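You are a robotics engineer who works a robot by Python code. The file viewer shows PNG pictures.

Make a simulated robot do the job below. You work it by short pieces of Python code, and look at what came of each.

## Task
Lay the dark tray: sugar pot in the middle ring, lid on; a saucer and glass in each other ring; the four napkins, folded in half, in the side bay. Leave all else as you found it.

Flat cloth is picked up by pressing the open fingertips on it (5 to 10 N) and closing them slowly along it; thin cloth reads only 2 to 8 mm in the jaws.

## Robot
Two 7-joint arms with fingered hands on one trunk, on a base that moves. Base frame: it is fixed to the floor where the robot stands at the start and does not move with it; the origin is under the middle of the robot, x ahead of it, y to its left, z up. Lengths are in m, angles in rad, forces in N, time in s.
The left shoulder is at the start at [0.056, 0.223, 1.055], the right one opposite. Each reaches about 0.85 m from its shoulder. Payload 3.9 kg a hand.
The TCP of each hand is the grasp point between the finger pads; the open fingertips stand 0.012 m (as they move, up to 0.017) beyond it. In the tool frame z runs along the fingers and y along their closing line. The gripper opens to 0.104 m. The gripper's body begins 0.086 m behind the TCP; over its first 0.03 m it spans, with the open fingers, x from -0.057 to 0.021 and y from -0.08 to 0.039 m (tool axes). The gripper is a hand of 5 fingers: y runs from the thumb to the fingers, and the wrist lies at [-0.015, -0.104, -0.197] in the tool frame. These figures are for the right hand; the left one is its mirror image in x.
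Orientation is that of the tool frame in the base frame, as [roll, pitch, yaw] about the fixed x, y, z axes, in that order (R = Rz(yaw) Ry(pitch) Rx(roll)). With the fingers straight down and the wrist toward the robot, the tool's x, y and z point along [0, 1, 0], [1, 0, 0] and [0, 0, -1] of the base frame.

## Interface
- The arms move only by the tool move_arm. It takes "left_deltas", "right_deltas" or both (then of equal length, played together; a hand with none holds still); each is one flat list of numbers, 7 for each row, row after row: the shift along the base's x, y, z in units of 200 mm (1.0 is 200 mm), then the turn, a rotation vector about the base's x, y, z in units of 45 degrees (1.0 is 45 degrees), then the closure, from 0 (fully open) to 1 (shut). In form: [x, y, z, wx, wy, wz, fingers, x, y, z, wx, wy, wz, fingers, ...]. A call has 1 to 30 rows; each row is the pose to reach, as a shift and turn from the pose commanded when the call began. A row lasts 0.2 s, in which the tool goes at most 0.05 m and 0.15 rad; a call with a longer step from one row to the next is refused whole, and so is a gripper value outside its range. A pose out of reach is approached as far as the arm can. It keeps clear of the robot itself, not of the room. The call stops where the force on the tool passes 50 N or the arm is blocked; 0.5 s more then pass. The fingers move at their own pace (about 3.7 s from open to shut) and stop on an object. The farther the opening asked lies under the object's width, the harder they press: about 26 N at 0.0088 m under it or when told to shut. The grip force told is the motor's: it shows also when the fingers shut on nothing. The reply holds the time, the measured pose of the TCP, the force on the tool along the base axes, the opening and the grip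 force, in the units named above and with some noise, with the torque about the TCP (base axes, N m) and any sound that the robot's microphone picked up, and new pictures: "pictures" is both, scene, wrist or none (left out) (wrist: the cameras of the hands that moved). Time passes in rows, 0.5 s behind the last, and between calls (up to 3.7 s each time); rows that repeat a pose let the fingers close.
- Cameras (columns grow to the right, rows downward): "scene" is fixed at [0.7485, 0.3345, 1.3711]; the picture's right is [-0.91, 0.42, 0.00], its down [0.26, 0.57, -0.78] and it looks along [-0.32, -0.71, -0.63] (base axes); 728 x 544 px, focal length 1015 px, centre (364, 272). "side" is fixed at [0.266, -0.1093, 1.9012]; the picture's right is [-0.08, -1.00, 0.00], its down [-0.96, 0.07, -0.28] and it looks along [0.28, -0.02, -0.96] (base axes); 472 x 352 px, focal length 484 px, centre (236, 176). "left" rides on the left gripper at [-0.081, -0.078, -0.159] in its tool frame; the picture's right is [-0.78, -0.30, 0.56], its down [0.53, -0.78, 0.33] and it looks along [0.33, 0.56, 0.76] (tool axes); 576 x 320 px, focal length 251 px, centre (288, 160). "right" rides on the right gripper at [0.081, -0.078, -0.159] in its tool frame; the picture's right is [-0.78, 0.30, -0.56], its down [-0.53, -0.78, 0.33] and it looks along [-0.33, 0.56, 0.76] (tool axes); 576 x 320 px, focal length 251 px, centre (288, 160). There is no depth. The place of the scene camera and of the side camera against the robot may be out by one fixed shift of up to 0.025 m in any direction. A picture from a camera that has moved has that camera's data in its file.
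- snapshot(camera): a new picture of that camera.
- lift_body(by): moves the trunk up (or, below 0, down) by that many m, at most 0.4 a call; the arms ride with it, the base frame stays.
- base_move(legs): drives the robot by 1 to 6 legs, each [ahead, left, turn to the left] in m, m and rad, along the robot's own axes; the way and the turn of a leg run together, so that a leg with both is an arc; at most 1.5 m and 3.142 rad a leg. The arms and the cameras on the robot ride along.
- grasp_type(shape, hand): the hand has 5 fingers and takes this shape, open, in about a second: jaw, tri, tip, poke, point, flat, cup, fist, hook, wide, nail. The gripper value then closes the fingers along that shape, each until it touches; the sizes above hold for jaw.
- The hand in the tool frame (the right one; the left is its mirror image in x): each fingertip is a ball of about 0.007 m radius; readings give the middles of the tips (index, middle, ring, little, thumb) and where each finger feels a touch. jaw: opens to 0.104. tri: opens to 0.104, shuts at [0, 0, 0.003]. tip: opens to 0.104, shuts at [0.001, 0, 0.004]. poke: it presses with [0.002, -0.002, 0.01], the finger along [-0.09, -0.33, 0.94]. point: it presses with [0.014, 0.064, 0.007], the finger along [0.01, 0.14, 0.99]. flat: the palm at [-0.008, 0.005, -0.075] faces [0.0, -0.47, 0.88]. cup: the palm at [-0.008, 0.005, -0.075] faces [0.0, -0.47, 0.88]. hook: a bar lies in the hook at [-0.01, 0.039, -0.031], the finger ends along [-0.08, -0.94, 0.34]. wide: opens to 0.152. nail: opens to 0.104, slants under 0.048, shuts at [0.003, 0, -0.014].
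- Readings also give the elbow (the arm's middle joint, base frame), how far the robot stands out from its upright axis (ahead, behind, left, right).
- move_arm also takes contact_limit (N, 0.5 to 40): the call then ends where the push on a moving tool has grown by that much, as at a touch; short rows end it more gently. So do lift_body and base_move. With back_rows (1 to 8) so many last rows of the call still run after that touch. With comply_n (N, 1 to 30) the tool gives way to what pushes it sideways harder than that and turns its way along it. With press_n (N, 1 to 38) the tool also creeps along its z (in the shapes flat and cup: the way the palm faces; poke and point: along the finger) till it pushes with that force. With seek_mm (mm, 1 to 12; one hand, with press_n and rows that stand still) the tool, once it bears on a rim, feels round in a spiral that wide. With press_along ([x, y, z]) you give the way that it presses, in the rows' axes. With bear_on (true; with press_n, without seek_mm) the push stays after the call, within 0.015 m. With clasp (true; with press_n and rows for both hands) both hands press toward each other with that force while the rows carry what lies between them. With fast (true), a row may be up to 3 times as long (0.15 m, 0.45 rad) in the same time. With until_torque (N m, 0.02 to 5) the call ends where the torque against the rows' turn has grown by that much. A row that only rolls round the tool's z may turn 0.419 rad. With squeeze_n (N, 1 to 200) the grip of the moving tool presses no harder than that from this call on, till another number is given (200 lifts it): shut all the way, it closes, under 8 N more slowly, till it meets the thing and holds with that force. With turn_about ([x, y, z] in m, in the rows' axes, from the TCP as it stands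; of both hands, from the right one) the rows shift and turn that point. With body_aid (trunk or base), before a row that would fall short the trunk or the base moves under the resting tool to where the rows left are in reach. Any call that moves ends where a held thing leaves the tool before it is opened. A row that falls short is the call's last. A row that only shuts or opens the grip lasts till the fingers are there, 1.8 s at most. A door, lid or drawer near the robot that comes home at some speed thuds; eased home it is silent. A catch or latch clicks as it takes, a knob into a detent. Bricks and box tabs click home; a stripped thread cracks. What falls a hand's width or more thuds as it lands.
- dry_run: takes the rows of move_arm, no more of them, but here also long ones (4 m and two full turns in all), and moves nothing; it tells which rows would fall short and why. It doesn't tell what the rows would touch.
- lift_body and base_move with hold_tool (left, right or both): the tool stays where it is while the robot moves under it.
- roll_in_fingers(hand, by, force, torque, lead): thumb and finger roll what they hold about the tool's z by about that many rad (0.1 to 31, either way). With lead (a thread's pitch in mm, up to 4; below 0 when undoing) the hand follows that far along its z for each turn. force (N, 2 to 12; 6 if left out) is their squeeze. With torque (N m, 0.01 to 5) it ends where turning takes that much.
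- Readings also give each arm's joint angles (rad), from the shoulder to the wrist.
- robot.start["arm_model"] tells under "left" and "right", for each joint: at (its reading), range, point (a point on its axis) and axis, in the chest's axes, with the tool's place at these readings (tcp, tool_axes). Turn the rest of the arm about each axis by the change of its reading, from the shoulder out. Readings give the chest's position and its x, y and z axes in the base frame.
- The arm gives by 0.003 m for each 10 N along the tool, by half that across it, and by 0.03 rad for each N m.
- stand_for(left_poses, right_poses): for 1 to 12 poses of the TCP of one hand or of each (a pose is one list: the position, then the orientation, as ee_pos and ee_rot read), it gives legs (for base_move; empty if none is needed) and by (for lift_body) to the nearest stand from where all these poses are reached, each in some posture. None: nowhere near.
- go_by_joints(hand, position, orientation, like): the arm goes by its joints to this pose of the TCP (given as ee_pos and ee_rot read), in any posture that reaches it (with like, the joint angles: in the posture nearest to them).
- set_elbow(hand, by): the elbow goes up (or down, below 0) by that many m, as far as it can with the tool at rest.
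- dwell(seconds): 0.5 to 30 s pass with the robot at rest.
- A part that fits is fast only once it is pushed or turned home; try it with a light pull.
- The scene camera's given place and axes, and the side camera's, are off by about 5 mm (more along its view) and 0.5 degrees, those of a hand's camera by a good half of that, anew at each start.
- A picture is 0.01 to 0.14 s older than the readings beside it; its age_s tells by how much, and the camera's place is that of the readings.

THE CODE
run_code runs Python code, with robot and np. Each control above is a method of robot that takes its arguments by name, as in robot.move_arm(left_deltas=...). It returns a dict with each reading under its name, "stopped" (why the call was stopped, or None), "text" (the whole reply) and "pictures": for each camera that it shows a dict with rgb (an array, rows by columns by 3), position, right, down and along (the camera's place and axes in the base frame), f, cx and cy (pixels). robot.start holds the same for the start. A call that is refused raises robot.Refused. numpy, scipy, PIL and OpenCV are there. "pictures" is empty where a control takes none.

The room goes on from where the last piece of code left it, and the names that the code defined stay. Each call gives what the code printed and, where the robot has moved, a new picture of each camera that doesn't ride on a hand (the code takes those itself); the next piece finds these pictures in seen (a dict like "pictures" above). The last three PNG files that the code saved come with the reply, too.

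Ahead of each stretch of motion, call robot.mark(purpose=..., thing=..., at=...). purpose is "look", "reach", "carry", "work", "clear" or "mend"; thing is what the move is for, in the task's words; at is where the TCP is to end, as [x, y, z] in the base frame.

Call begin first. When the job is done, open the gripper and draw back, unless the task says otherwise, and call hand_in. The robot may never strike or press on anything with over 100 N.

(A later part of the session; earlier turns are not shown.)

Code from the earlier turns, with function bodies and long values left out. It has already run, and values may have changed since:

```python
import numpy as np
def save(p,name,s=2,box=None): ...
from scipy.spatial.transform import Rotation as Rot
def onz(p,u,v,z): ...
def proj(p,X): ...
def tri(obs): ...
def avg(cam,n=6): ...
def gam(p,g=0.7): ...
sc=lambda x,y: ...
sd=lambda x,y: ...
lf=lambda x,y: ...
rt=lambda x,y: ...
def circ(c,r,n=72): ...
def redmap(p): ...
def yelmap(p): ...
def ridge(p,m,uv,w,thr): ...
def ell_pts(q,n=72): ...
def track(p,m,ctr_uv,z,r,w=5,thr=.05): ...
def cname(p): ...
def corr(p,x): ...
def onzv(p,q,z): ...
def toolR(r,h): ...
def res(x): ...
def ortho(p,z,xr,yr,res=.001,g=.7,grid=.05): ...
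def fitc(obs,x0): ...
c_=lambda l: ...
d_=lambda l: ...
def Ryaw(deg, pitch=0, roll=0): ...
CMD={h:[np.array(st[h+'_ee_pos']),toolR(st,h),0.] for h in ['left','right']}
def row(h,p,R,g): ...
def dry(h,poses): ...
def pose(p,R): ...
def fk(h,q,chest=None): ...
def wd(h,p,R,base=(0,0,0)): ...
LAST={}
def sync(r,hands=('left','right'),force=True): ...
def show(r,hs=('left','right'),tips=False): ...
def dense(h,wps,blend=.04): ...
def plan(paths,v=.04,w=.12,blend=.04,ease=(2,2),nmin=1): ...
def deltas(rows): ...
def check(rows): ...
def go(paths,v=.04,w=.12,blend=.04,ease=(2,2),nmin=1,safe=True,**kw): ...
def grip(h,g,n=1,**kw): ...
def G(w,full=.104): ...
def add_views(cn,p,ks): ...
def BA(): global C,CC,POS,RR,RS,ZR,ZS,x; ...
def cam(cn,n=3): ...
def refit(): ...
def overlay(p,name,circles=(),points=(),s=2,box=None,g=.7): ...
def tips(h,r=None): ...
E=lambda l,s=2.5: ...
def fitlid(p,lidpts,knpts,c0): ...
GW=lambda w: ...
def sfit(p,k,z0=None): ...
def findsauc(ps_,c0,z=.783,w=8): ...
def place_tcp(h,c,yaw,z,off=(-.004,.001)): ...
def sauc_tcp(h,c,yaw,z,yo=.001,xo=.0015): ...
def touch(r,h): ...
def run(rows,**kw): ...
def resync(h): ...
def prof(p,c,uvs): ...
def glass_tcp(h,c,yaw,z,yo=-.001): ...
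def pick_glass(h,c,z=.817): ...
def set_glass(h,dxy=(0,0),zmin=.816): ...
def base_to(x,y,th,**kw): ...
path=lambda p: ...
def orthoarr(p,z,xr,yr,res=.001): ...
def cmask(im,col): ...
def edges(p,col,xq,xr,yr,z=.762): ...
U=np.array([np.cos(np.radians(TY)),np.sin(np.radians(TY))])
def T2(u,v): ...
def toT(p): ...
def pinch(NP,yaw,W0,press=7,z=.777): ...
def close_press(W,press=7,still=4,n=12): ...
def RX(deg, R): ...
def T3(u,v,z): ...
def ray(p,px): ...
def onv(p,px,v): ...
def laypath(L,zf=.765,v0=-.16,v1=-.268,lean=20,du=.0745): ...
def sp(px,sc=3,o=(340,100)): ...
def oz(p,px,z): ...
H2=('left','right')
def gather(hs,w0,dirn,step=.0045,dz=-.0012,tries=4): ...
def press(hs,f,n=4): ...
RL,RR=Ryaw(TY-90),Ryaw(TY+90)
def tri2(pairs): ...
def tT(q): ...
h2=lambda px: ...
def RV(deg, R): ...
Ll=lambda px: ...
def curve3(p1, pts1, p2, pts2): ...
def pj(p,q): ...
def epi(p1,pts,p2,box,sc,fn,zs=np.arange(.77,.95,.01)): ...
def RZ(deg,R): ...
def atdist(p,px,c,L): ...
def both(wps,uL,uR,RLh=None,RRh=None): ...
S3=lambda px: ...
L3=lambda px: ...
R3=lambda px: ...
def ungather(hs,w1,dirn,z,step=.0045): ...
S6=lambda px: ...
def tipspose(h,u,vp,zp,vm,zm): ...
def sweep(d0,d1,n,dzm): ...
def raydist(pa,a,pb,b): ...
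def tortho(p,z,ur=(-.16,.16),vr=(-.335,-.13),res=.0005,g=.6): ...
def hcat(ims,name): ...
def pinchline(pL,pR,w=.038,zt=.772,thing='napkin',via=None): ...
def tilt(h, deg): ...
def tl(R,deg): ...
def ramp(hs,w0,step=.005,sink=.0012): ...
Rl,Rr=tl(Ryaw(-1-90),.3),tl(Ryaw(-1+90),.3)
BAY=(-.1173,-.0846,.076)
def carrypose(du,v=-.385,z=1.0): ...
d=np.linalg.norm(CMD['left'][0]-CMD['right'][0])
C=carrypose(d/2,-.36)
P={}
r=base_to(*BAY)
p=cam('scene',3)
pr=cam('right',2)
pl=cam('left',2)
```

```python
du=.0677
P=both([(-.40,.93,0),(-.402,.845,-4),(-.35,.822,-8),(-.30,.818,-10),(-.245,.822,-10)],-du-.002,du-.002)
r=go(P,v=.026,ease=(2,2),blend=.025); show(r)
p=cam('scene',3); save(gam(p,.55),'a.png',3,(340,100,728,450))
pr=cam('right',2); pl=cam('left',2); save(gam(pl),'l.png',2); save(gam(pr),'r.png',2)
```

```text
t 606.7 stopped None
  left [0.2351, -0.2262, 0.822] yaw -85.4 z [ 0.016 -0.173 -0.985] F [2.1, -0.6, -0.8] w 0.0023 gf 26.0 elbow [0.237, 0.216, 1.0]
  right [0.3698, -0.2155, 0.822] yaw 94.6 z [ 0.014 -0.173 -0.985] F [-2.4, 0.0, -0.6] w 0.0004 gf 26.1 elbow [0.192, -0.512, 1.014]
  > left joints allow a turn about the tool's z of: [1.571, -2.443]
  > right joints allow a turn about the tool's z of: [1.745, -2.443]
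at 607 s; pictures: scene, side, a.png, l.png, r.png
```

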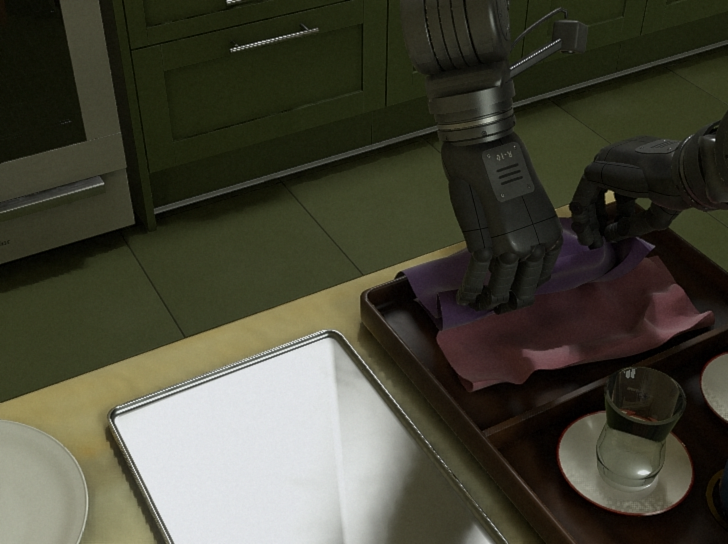

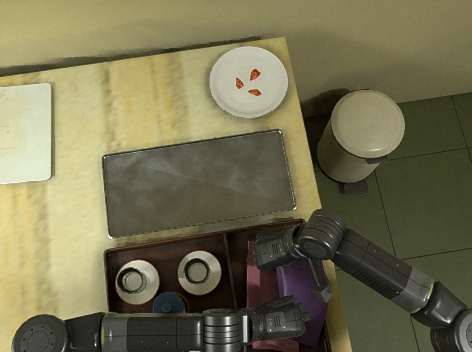

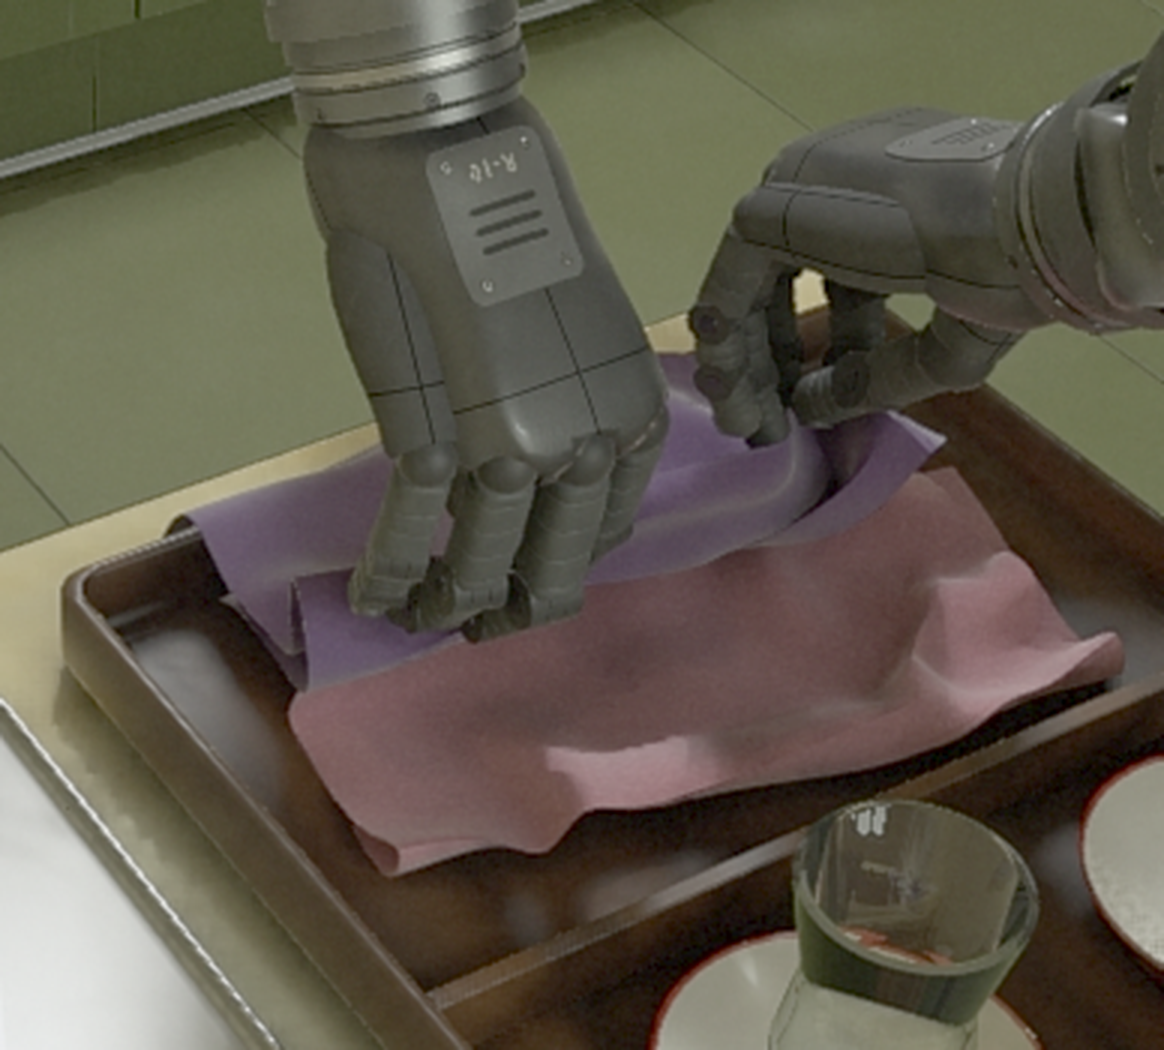

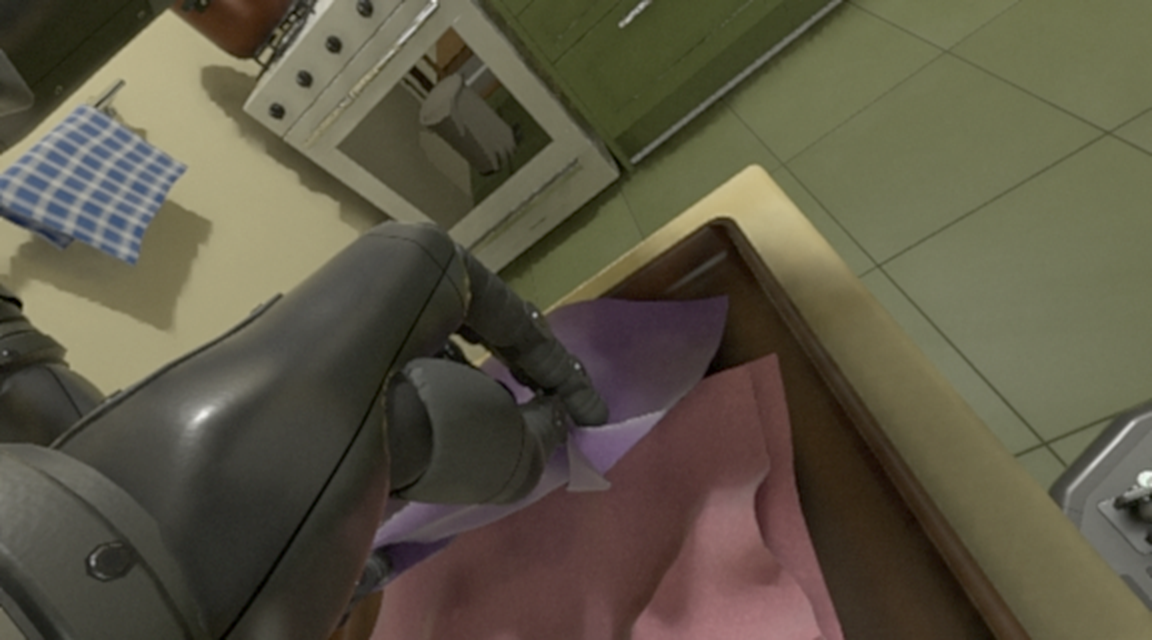

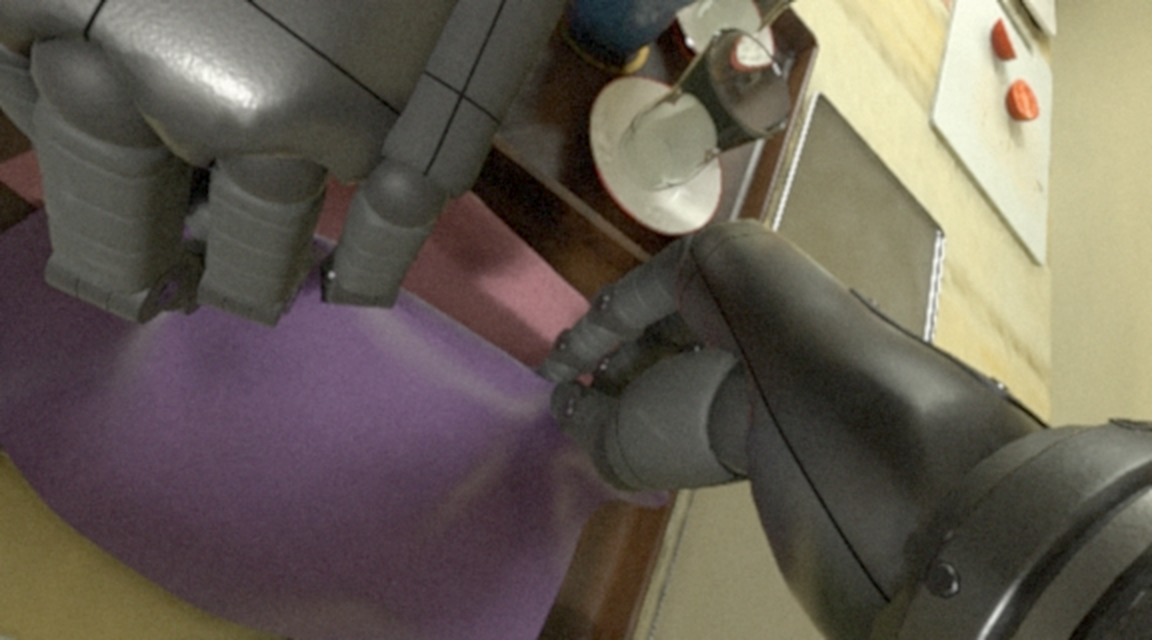

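```python
P=both([(-.21,.812,-8),(-.188,.796,-4)],-du-.002,du-.002)
r=go(P,v=.016,ease=(1,2),blend=.015); show(r)
p=cam('scene',3); save(gam(p,.55),'a.png',3,(340,100,728,450))
pr=cam('right',3); pl=cam('left',3)
hcat([tortho(q,.775) for q in (p,pl,pr)],'o.png'); save(gam(pl),'l.png',4,(160,100,400,320))
```

```text
t 608.4 stopped None
  left [0.2302, -0.1696, 0.7961] yaw -85.4 z [ 0.003 -0.067 -0.998] F [1.9, -0.9, -0.8] w 0.0023 gf 26.0 elbow [0.228, 0.252, 1.006]
  right [0.3647, -0.1587, 0.7958] yaw 94.7 z [ 0.004 -0.071 -0.997] F [-2.6, -0.4, -0.5] w 0.0004 gf 26.7 elbow [0.206, -0.49, 0.99]
  > left joints allow a turn about the tool's z of: [1.571, -2.618]
  > right joints allow a turn about the tool's z of: [1.745, -2.618]
at 608 s; pictures: scene, side, a.png, o.png, l.png
```

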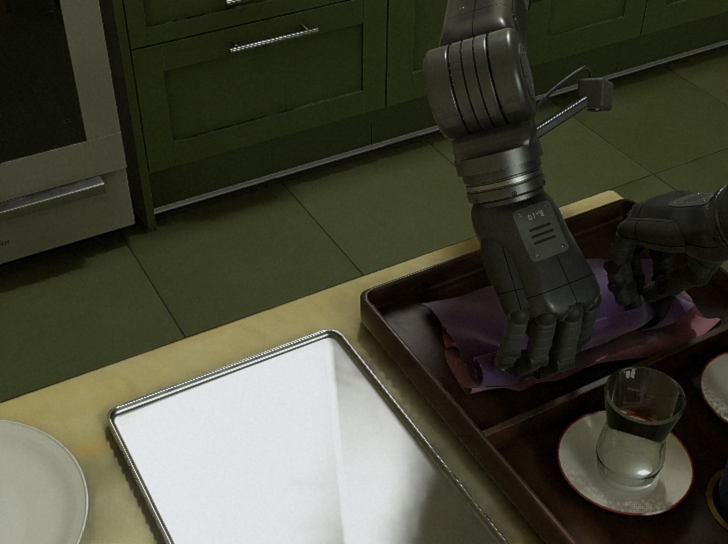

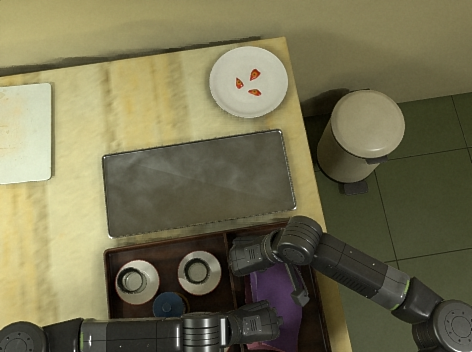

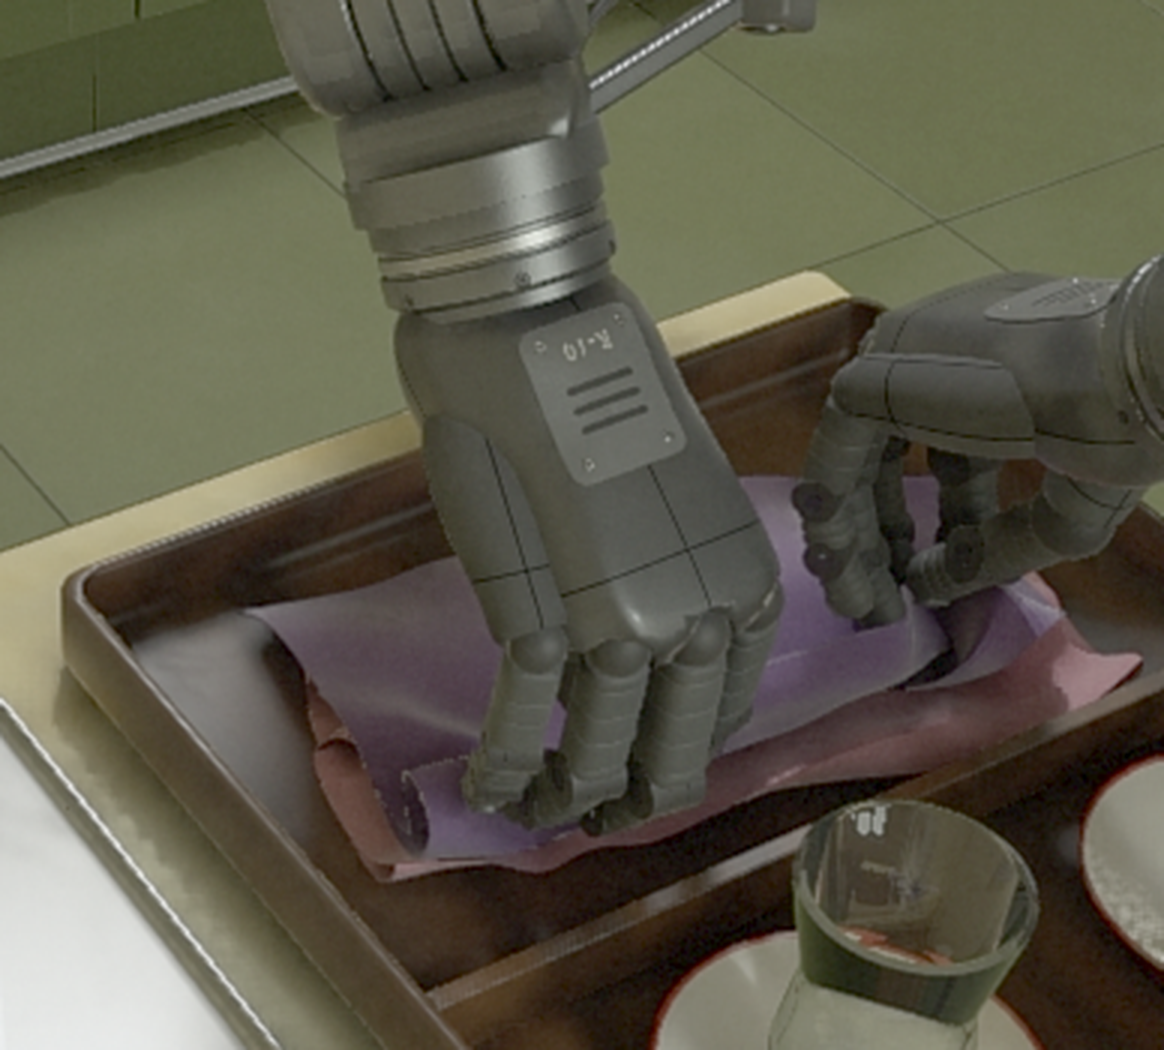

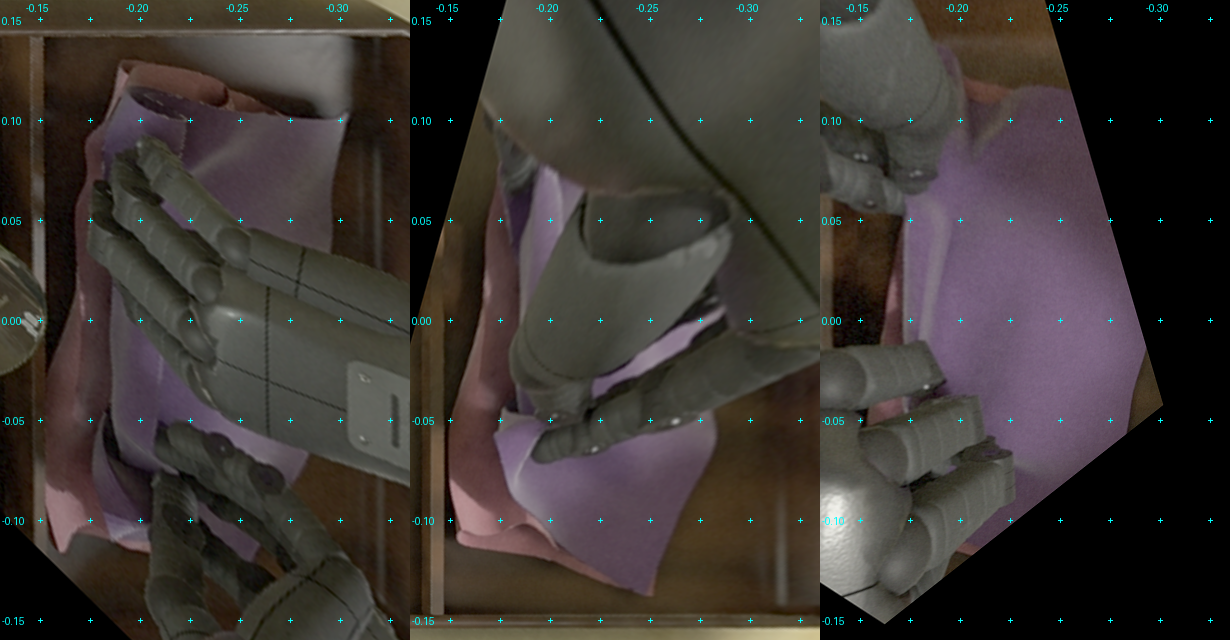

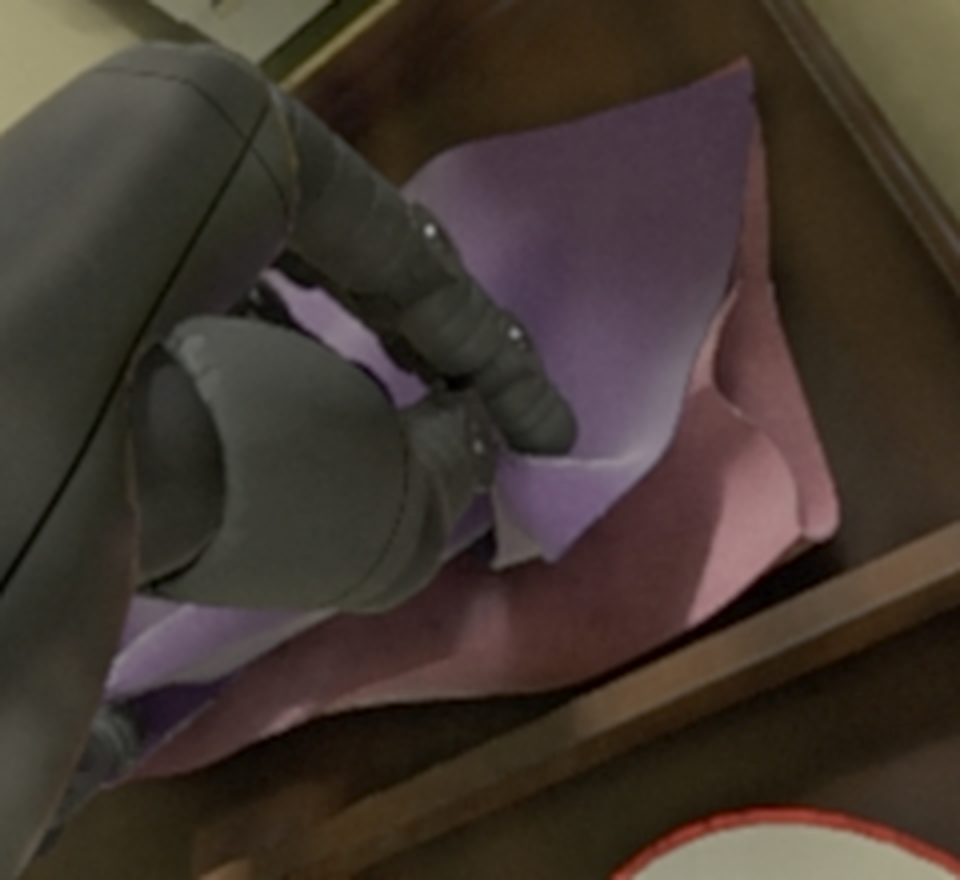

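```python
p=cam('scene',8); save(gam(p,.5),'a.png',9,(412,285,532,400)); save(gam(p,.5),'b.png',8,(600,240,728,360))
ps=cam('side',6); save(gam(ps,.6),'c.png',10,(235,225,325,352))
```

```text
at 608 s; pictures: a.png, b.png, c.png
```

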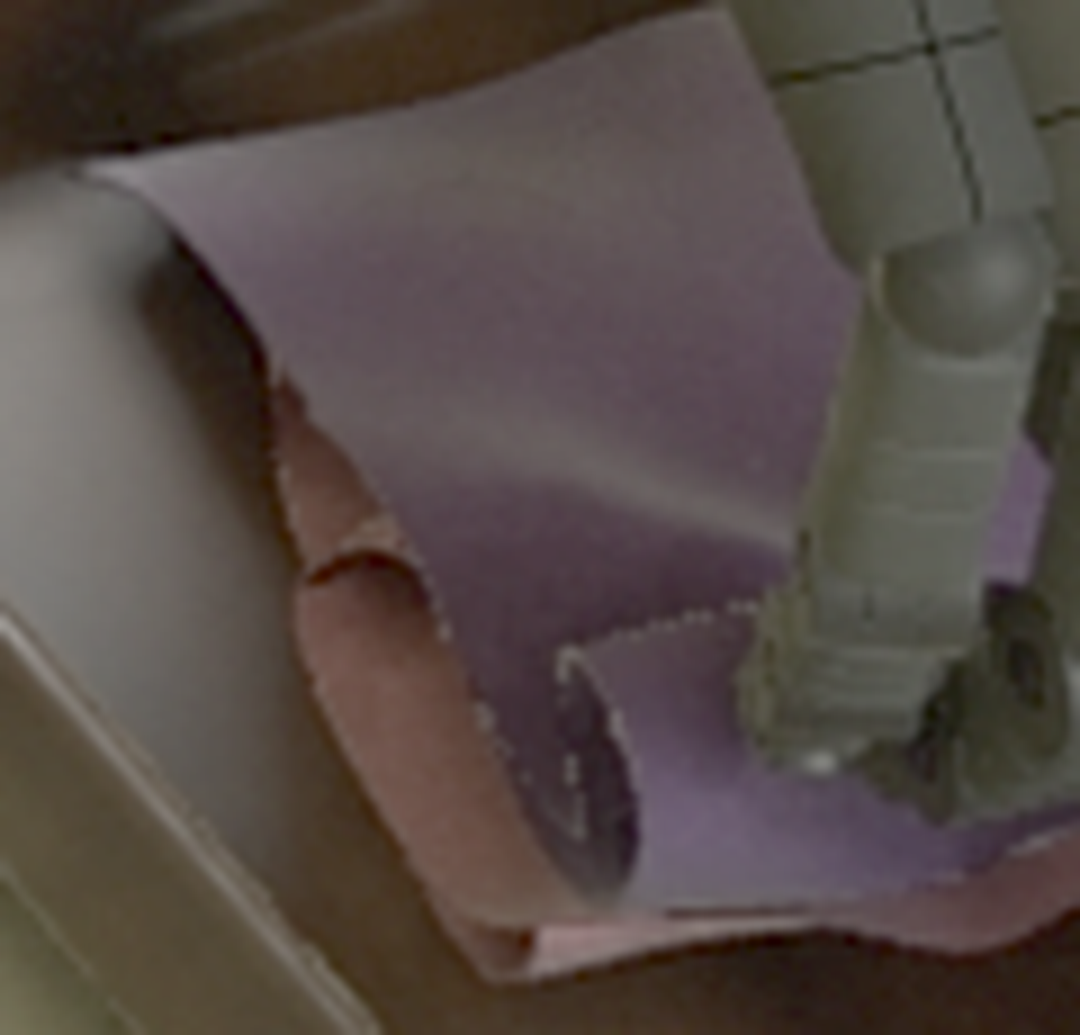

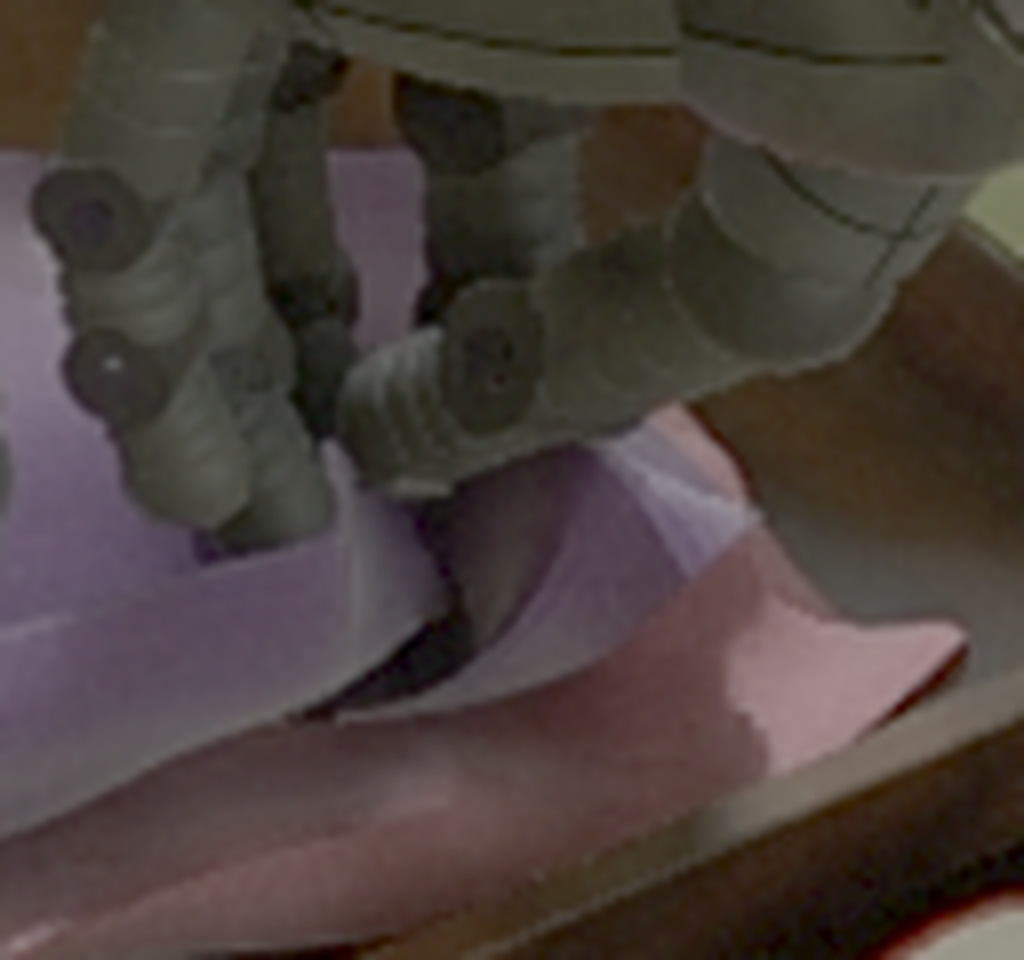

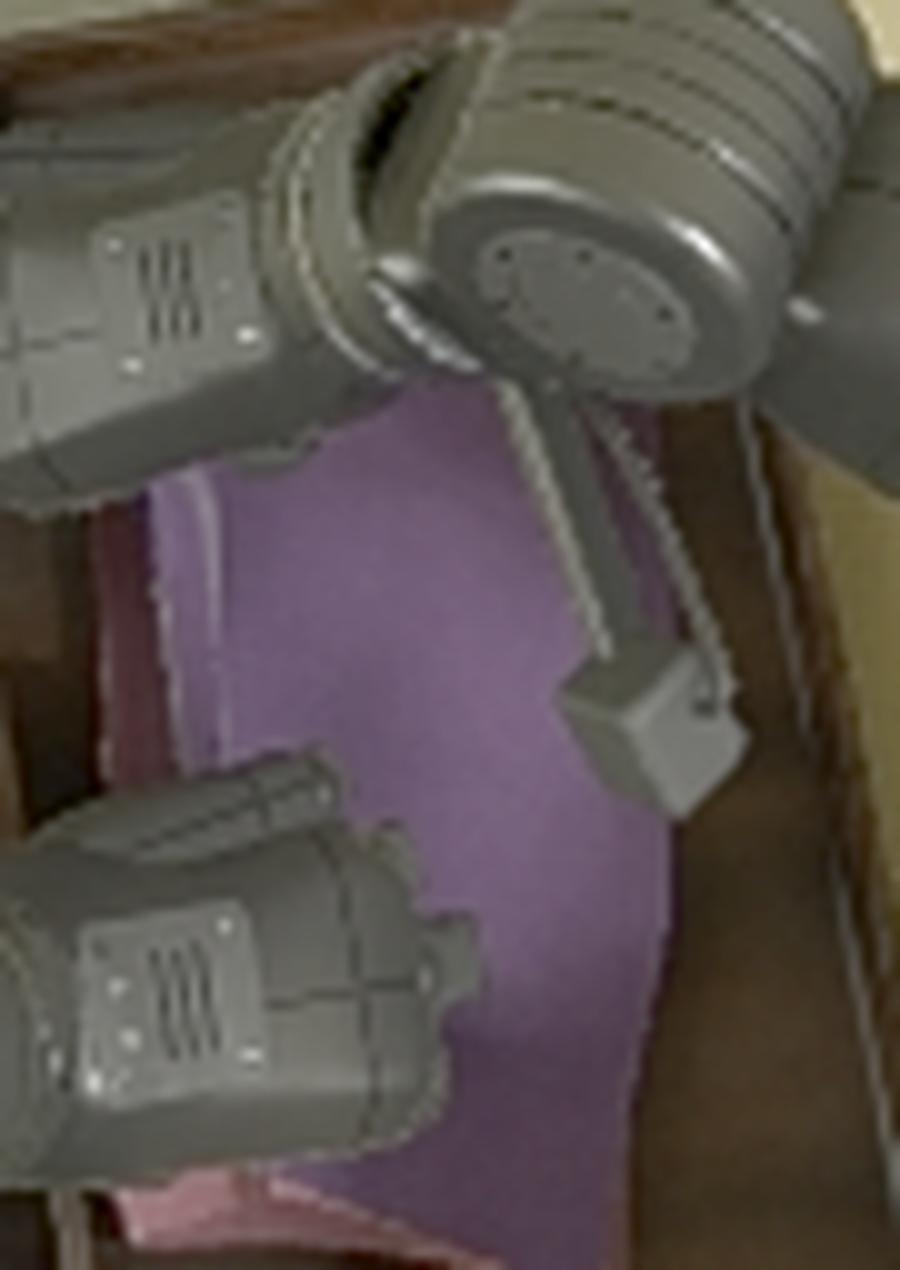

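```python
robot.mark(purpose='mend',thing='purple napkin',at=[float(x) for x in T3(du,-.125,.925)])
P=both([(-.215,.83,-2),(-.235,.885,2),(-.20,.925,6),(-.125,.925,10)],-du-.002,du-.002)
r=go(P,v=.022,ease=(3,3),blend=.02); show(r)
p=cam('scene',4); save(gam(p,.55),'a.png',3,(340,100,728,450))
pr=cam('right',3); pl=cam('left',3); save(gam(pl),'l.png',2); save(gam(pr),'r.png',2)
```

```text
t 611.5 stopped None
  left [0.2258, -0.1064, 0.9253] yaw -85.7 z [-0.016  0.169 -0.985] F [2.2, -0.7, -0.6] w 0.0023 gf 26.1 elbow [0.224, 0.265, 1.103]
  right [0.3606, -0.0963, 0.9252] yaw 94.6 z [-0.014  0.168 -0.986] F [-2.7, -0.2, -0.4] w 0.0004 gf 26.2 elbow [0.223, -0.475, 1.024]
  > left joints allow a turn about the tool's z of: [1.571, -2.793]
  > right joints allow a turn about the tool's z of: [1.745, -2.443]
at 613 s; pictures: scene, side, a.png, l.png, r.png
```

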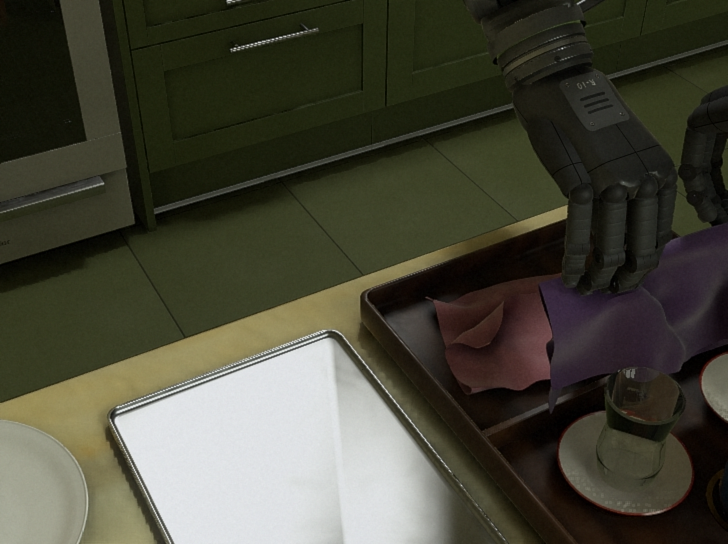

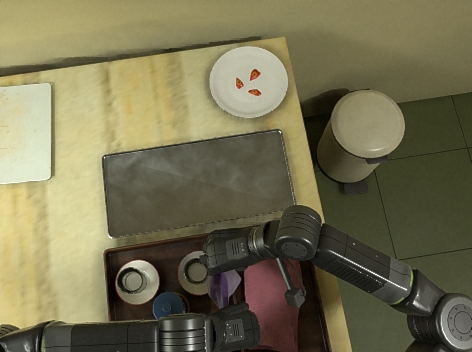

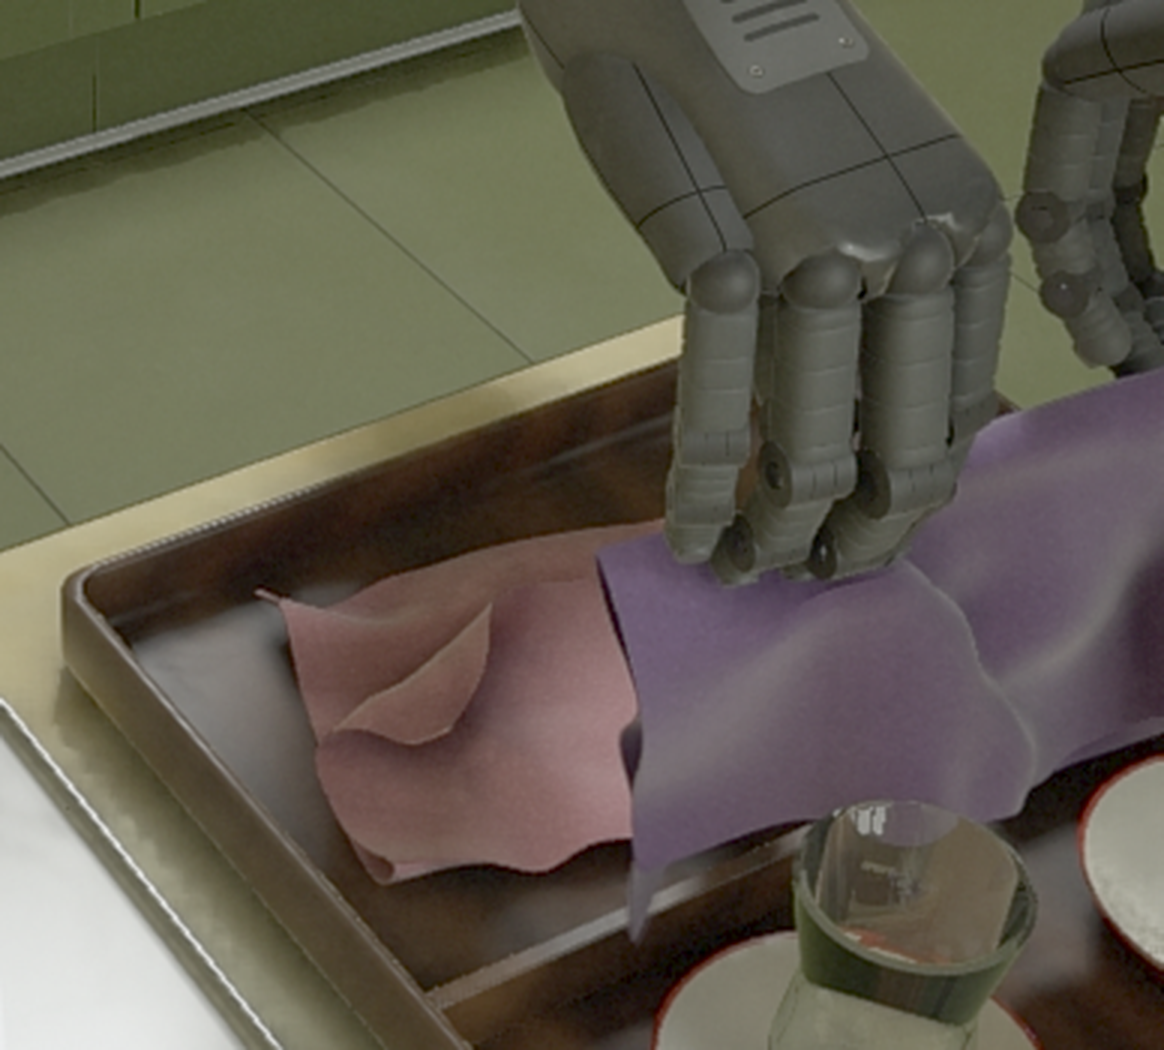

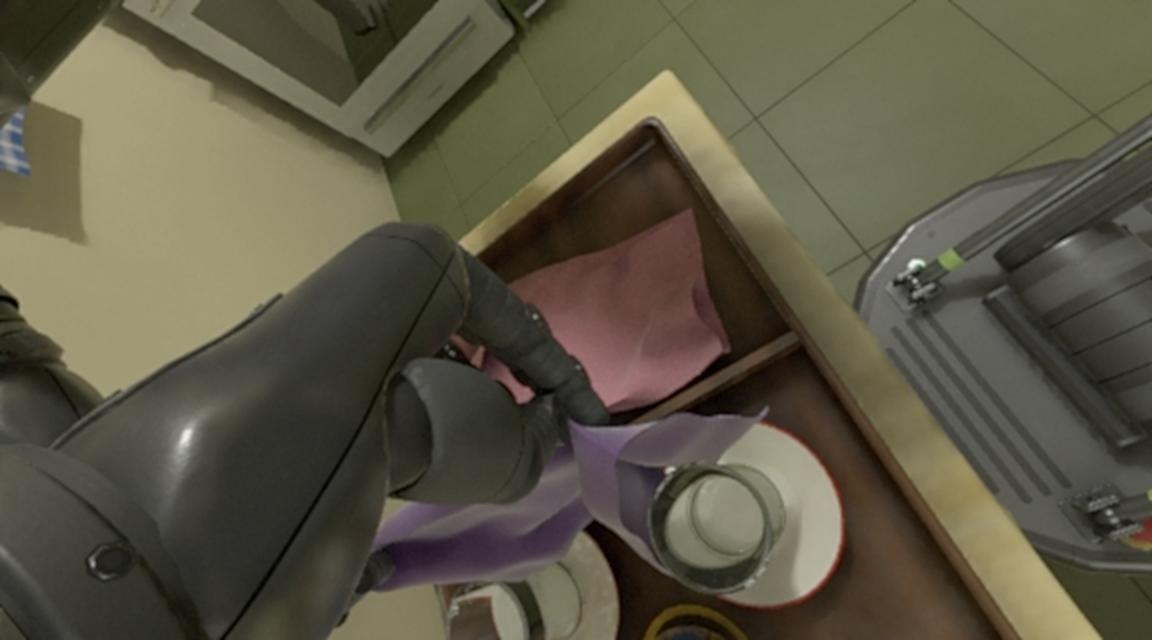

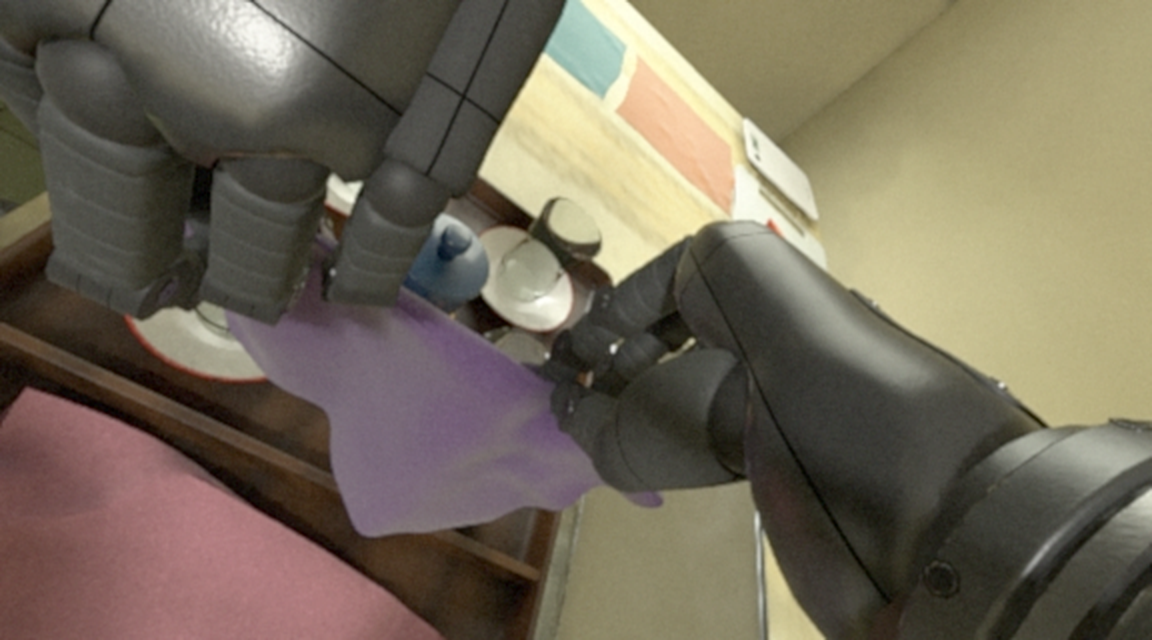

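```python
for px in [(415,745),(330,735),(492,603),(260,592)]: print([tT(oz(p,sp(px),z)).round(3) for z in (.772,.785)])
robot.mark(purpose='carry',thing='purple napkin',at=[float(x) for x in T3(du+.008,-.28,.787)])
uL,uR=-du+.008,du+.008
P=both([(-.132,.888,12),(-.155,.864,14),(-.185,.83,14),(-.215,.793,10)],uL,uR)
r=go(P,v=.018,ease=(2,1),blend=.012); show(r)
p=cam('scene',3); save(gam(p,.55),'a.png',3,(340,100,728,450))
pr=cam('right',3); pl=cam('left',3); save(gam(pl),'l.png',2); save(gam(pr),'r.png',2)
```

```text
[array([ 0.09 , -0.234,  0.772]), array([ 0.098, -0.223,  0.785])]
[array([ 0.109, -0.249,  0.772]), array([ 0.117, -0.238,  0.785])]
[array([ 0.035, -0.275,  0.772]), array([ 0.044, -0.263,  0.785])]
[array([ 0.093, -0.312,  0.772]), array([ 0.102, -0.3  ,  0.785])]
t 615.5 stopped None
  left [0.2424, -0.1955, 0.7934] yaw -85.7 z [-0.013  0.178 -0.984] F [1.9, -0.5, -0.7] w 0.0023 gf 26.3 elbow [0.246, 0.177, 1.031]
  right [0.3767, -0.1853, 0.7931] yaw 94.8 z [-0.013  0.175 -0.984] F [-2.5, -0.3, -0.2] w 0.0004 gf 26.3 elbow [0.173, -0.519, 0.967]
  > left joints allow a turn about the tool's z of: [1.571, -1.92]
  > right joints allow a turn about the tool's z of: [1.745, -2.269]
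at 616 s; pictures: scene, side, a.png, l.png, r.png
```

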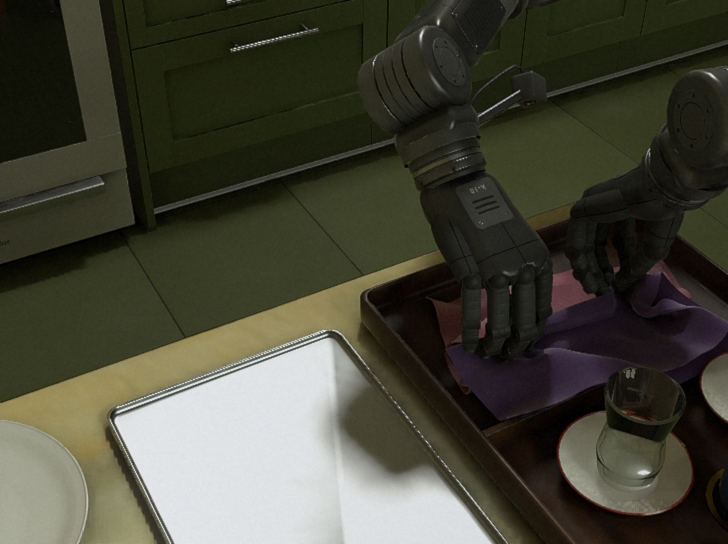

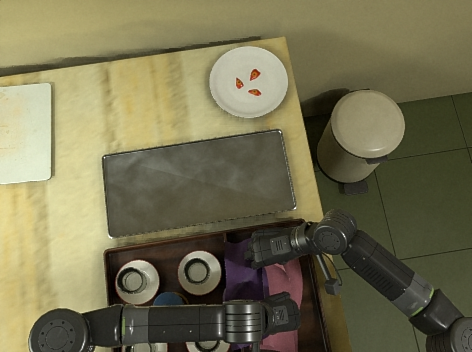

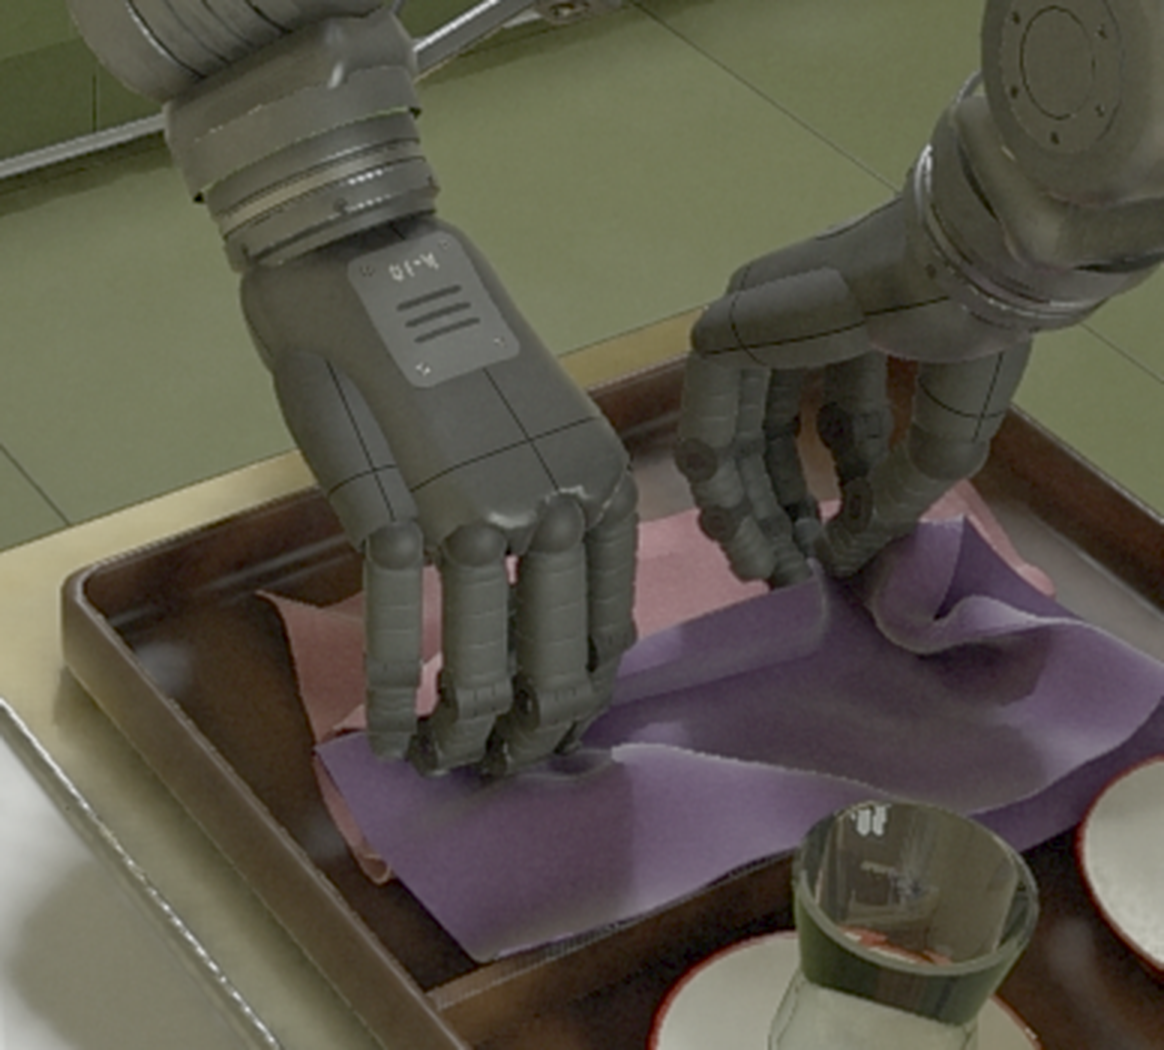

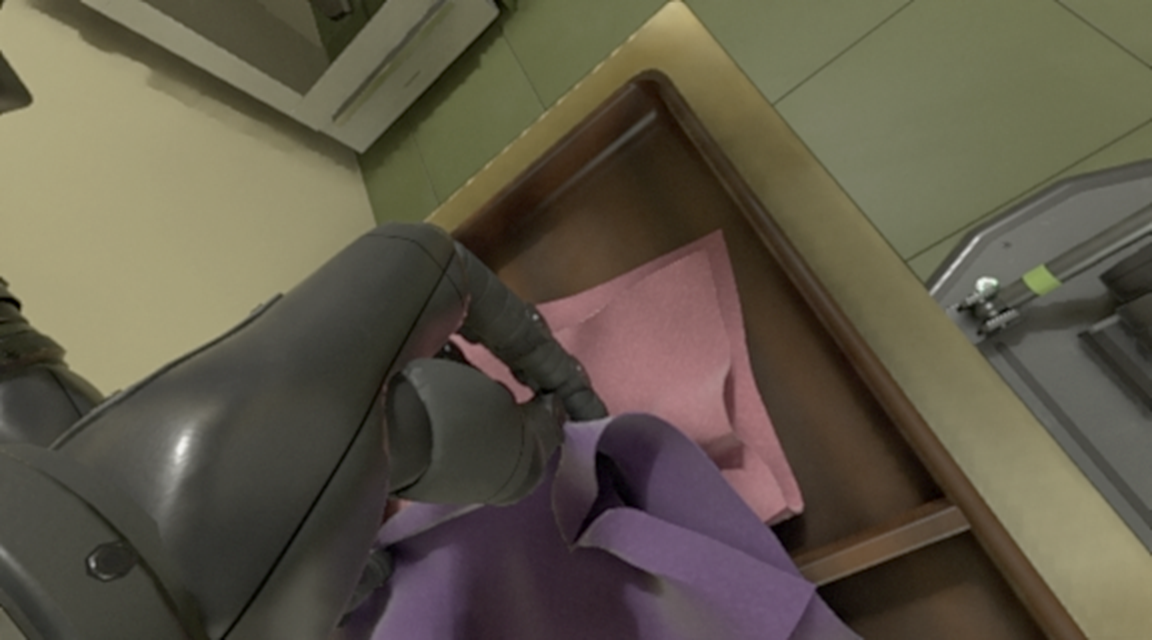

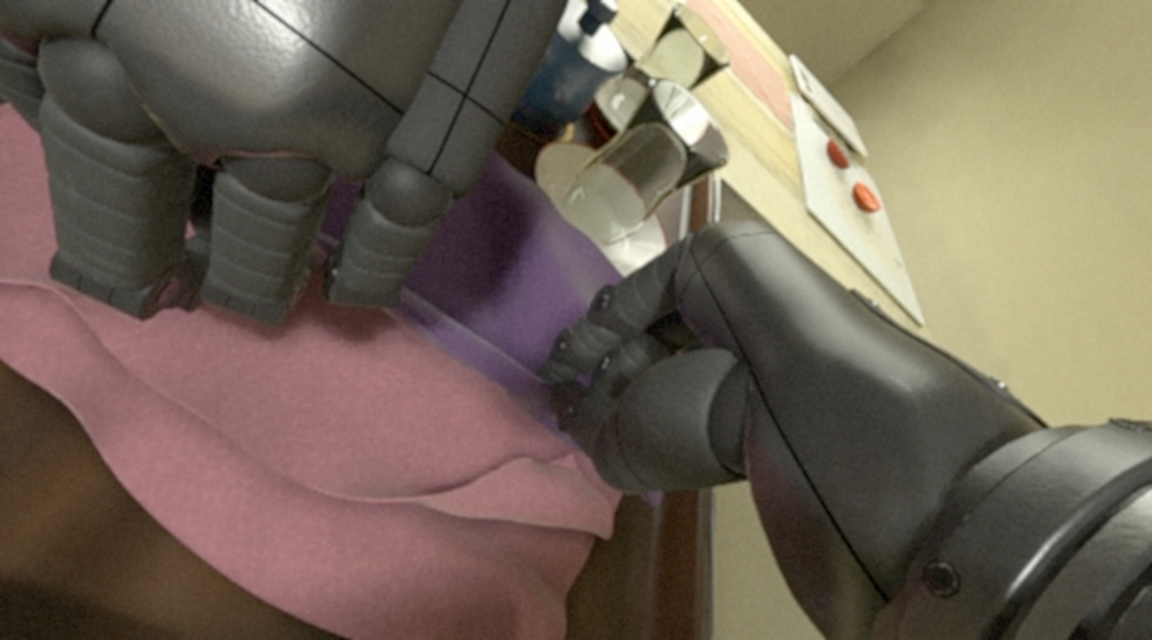

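```python
def YW(deg,R): return Rot.from_euler('z',np.radians(deg)).as_matrix()@R
P={'right':[(T3(uR,-.226,.7865),RX(8,RR),1),(T3(uR,-.272,.7865),RX(8,RR),1),(T3(uR,-.284,.791),RX(8,RR),1)],
   'left':[(T3(uL,-.226,.793),RX(8,RL),1),(T3(uL,-.268,.795),RX(8,YW(25,RL)),1),(T3(uL,-.277,.795),RX(8,YW(38,RL)),1)]}
r=go(P,v=.014,ease=(1,2),blend=.008,contact_limit=6); show(r)
p=cam('scene',3); save(gam(p,.55),'a.png',3,(340,100,728,450))
pr=cam('right',3); pl=cam('left',3); save(gam(pl),'l.png',2); save(gam(pr),'r.png',2)
```

```text
t 618.9 stopped None
  left [0.2487, -0.2581, 0.7949] yaw -47.4 z [-0.014  0.134 -0.991] F [4.3, -1.4, -0.9] w 0.0023 gf 26.5 elbow [0.24, 0.103, 1.003]
  right [0.3813, -0.2535, 0.7909] yaw 94.9 z [-0.016  0.138 -0.99 ] F [-4.9, 1.2, -0.2] w 0.0004 gf 26.4 elbow [0.15, -0.543, 0.979]
  > left joints allow a turn about the tool's z of: [1.745, -0.698]
  > right joints allow a turn about the tool's z of: [3.491, -2.269]
at 619 s; pictures: scene, side, a.png, l.png, r.png
```

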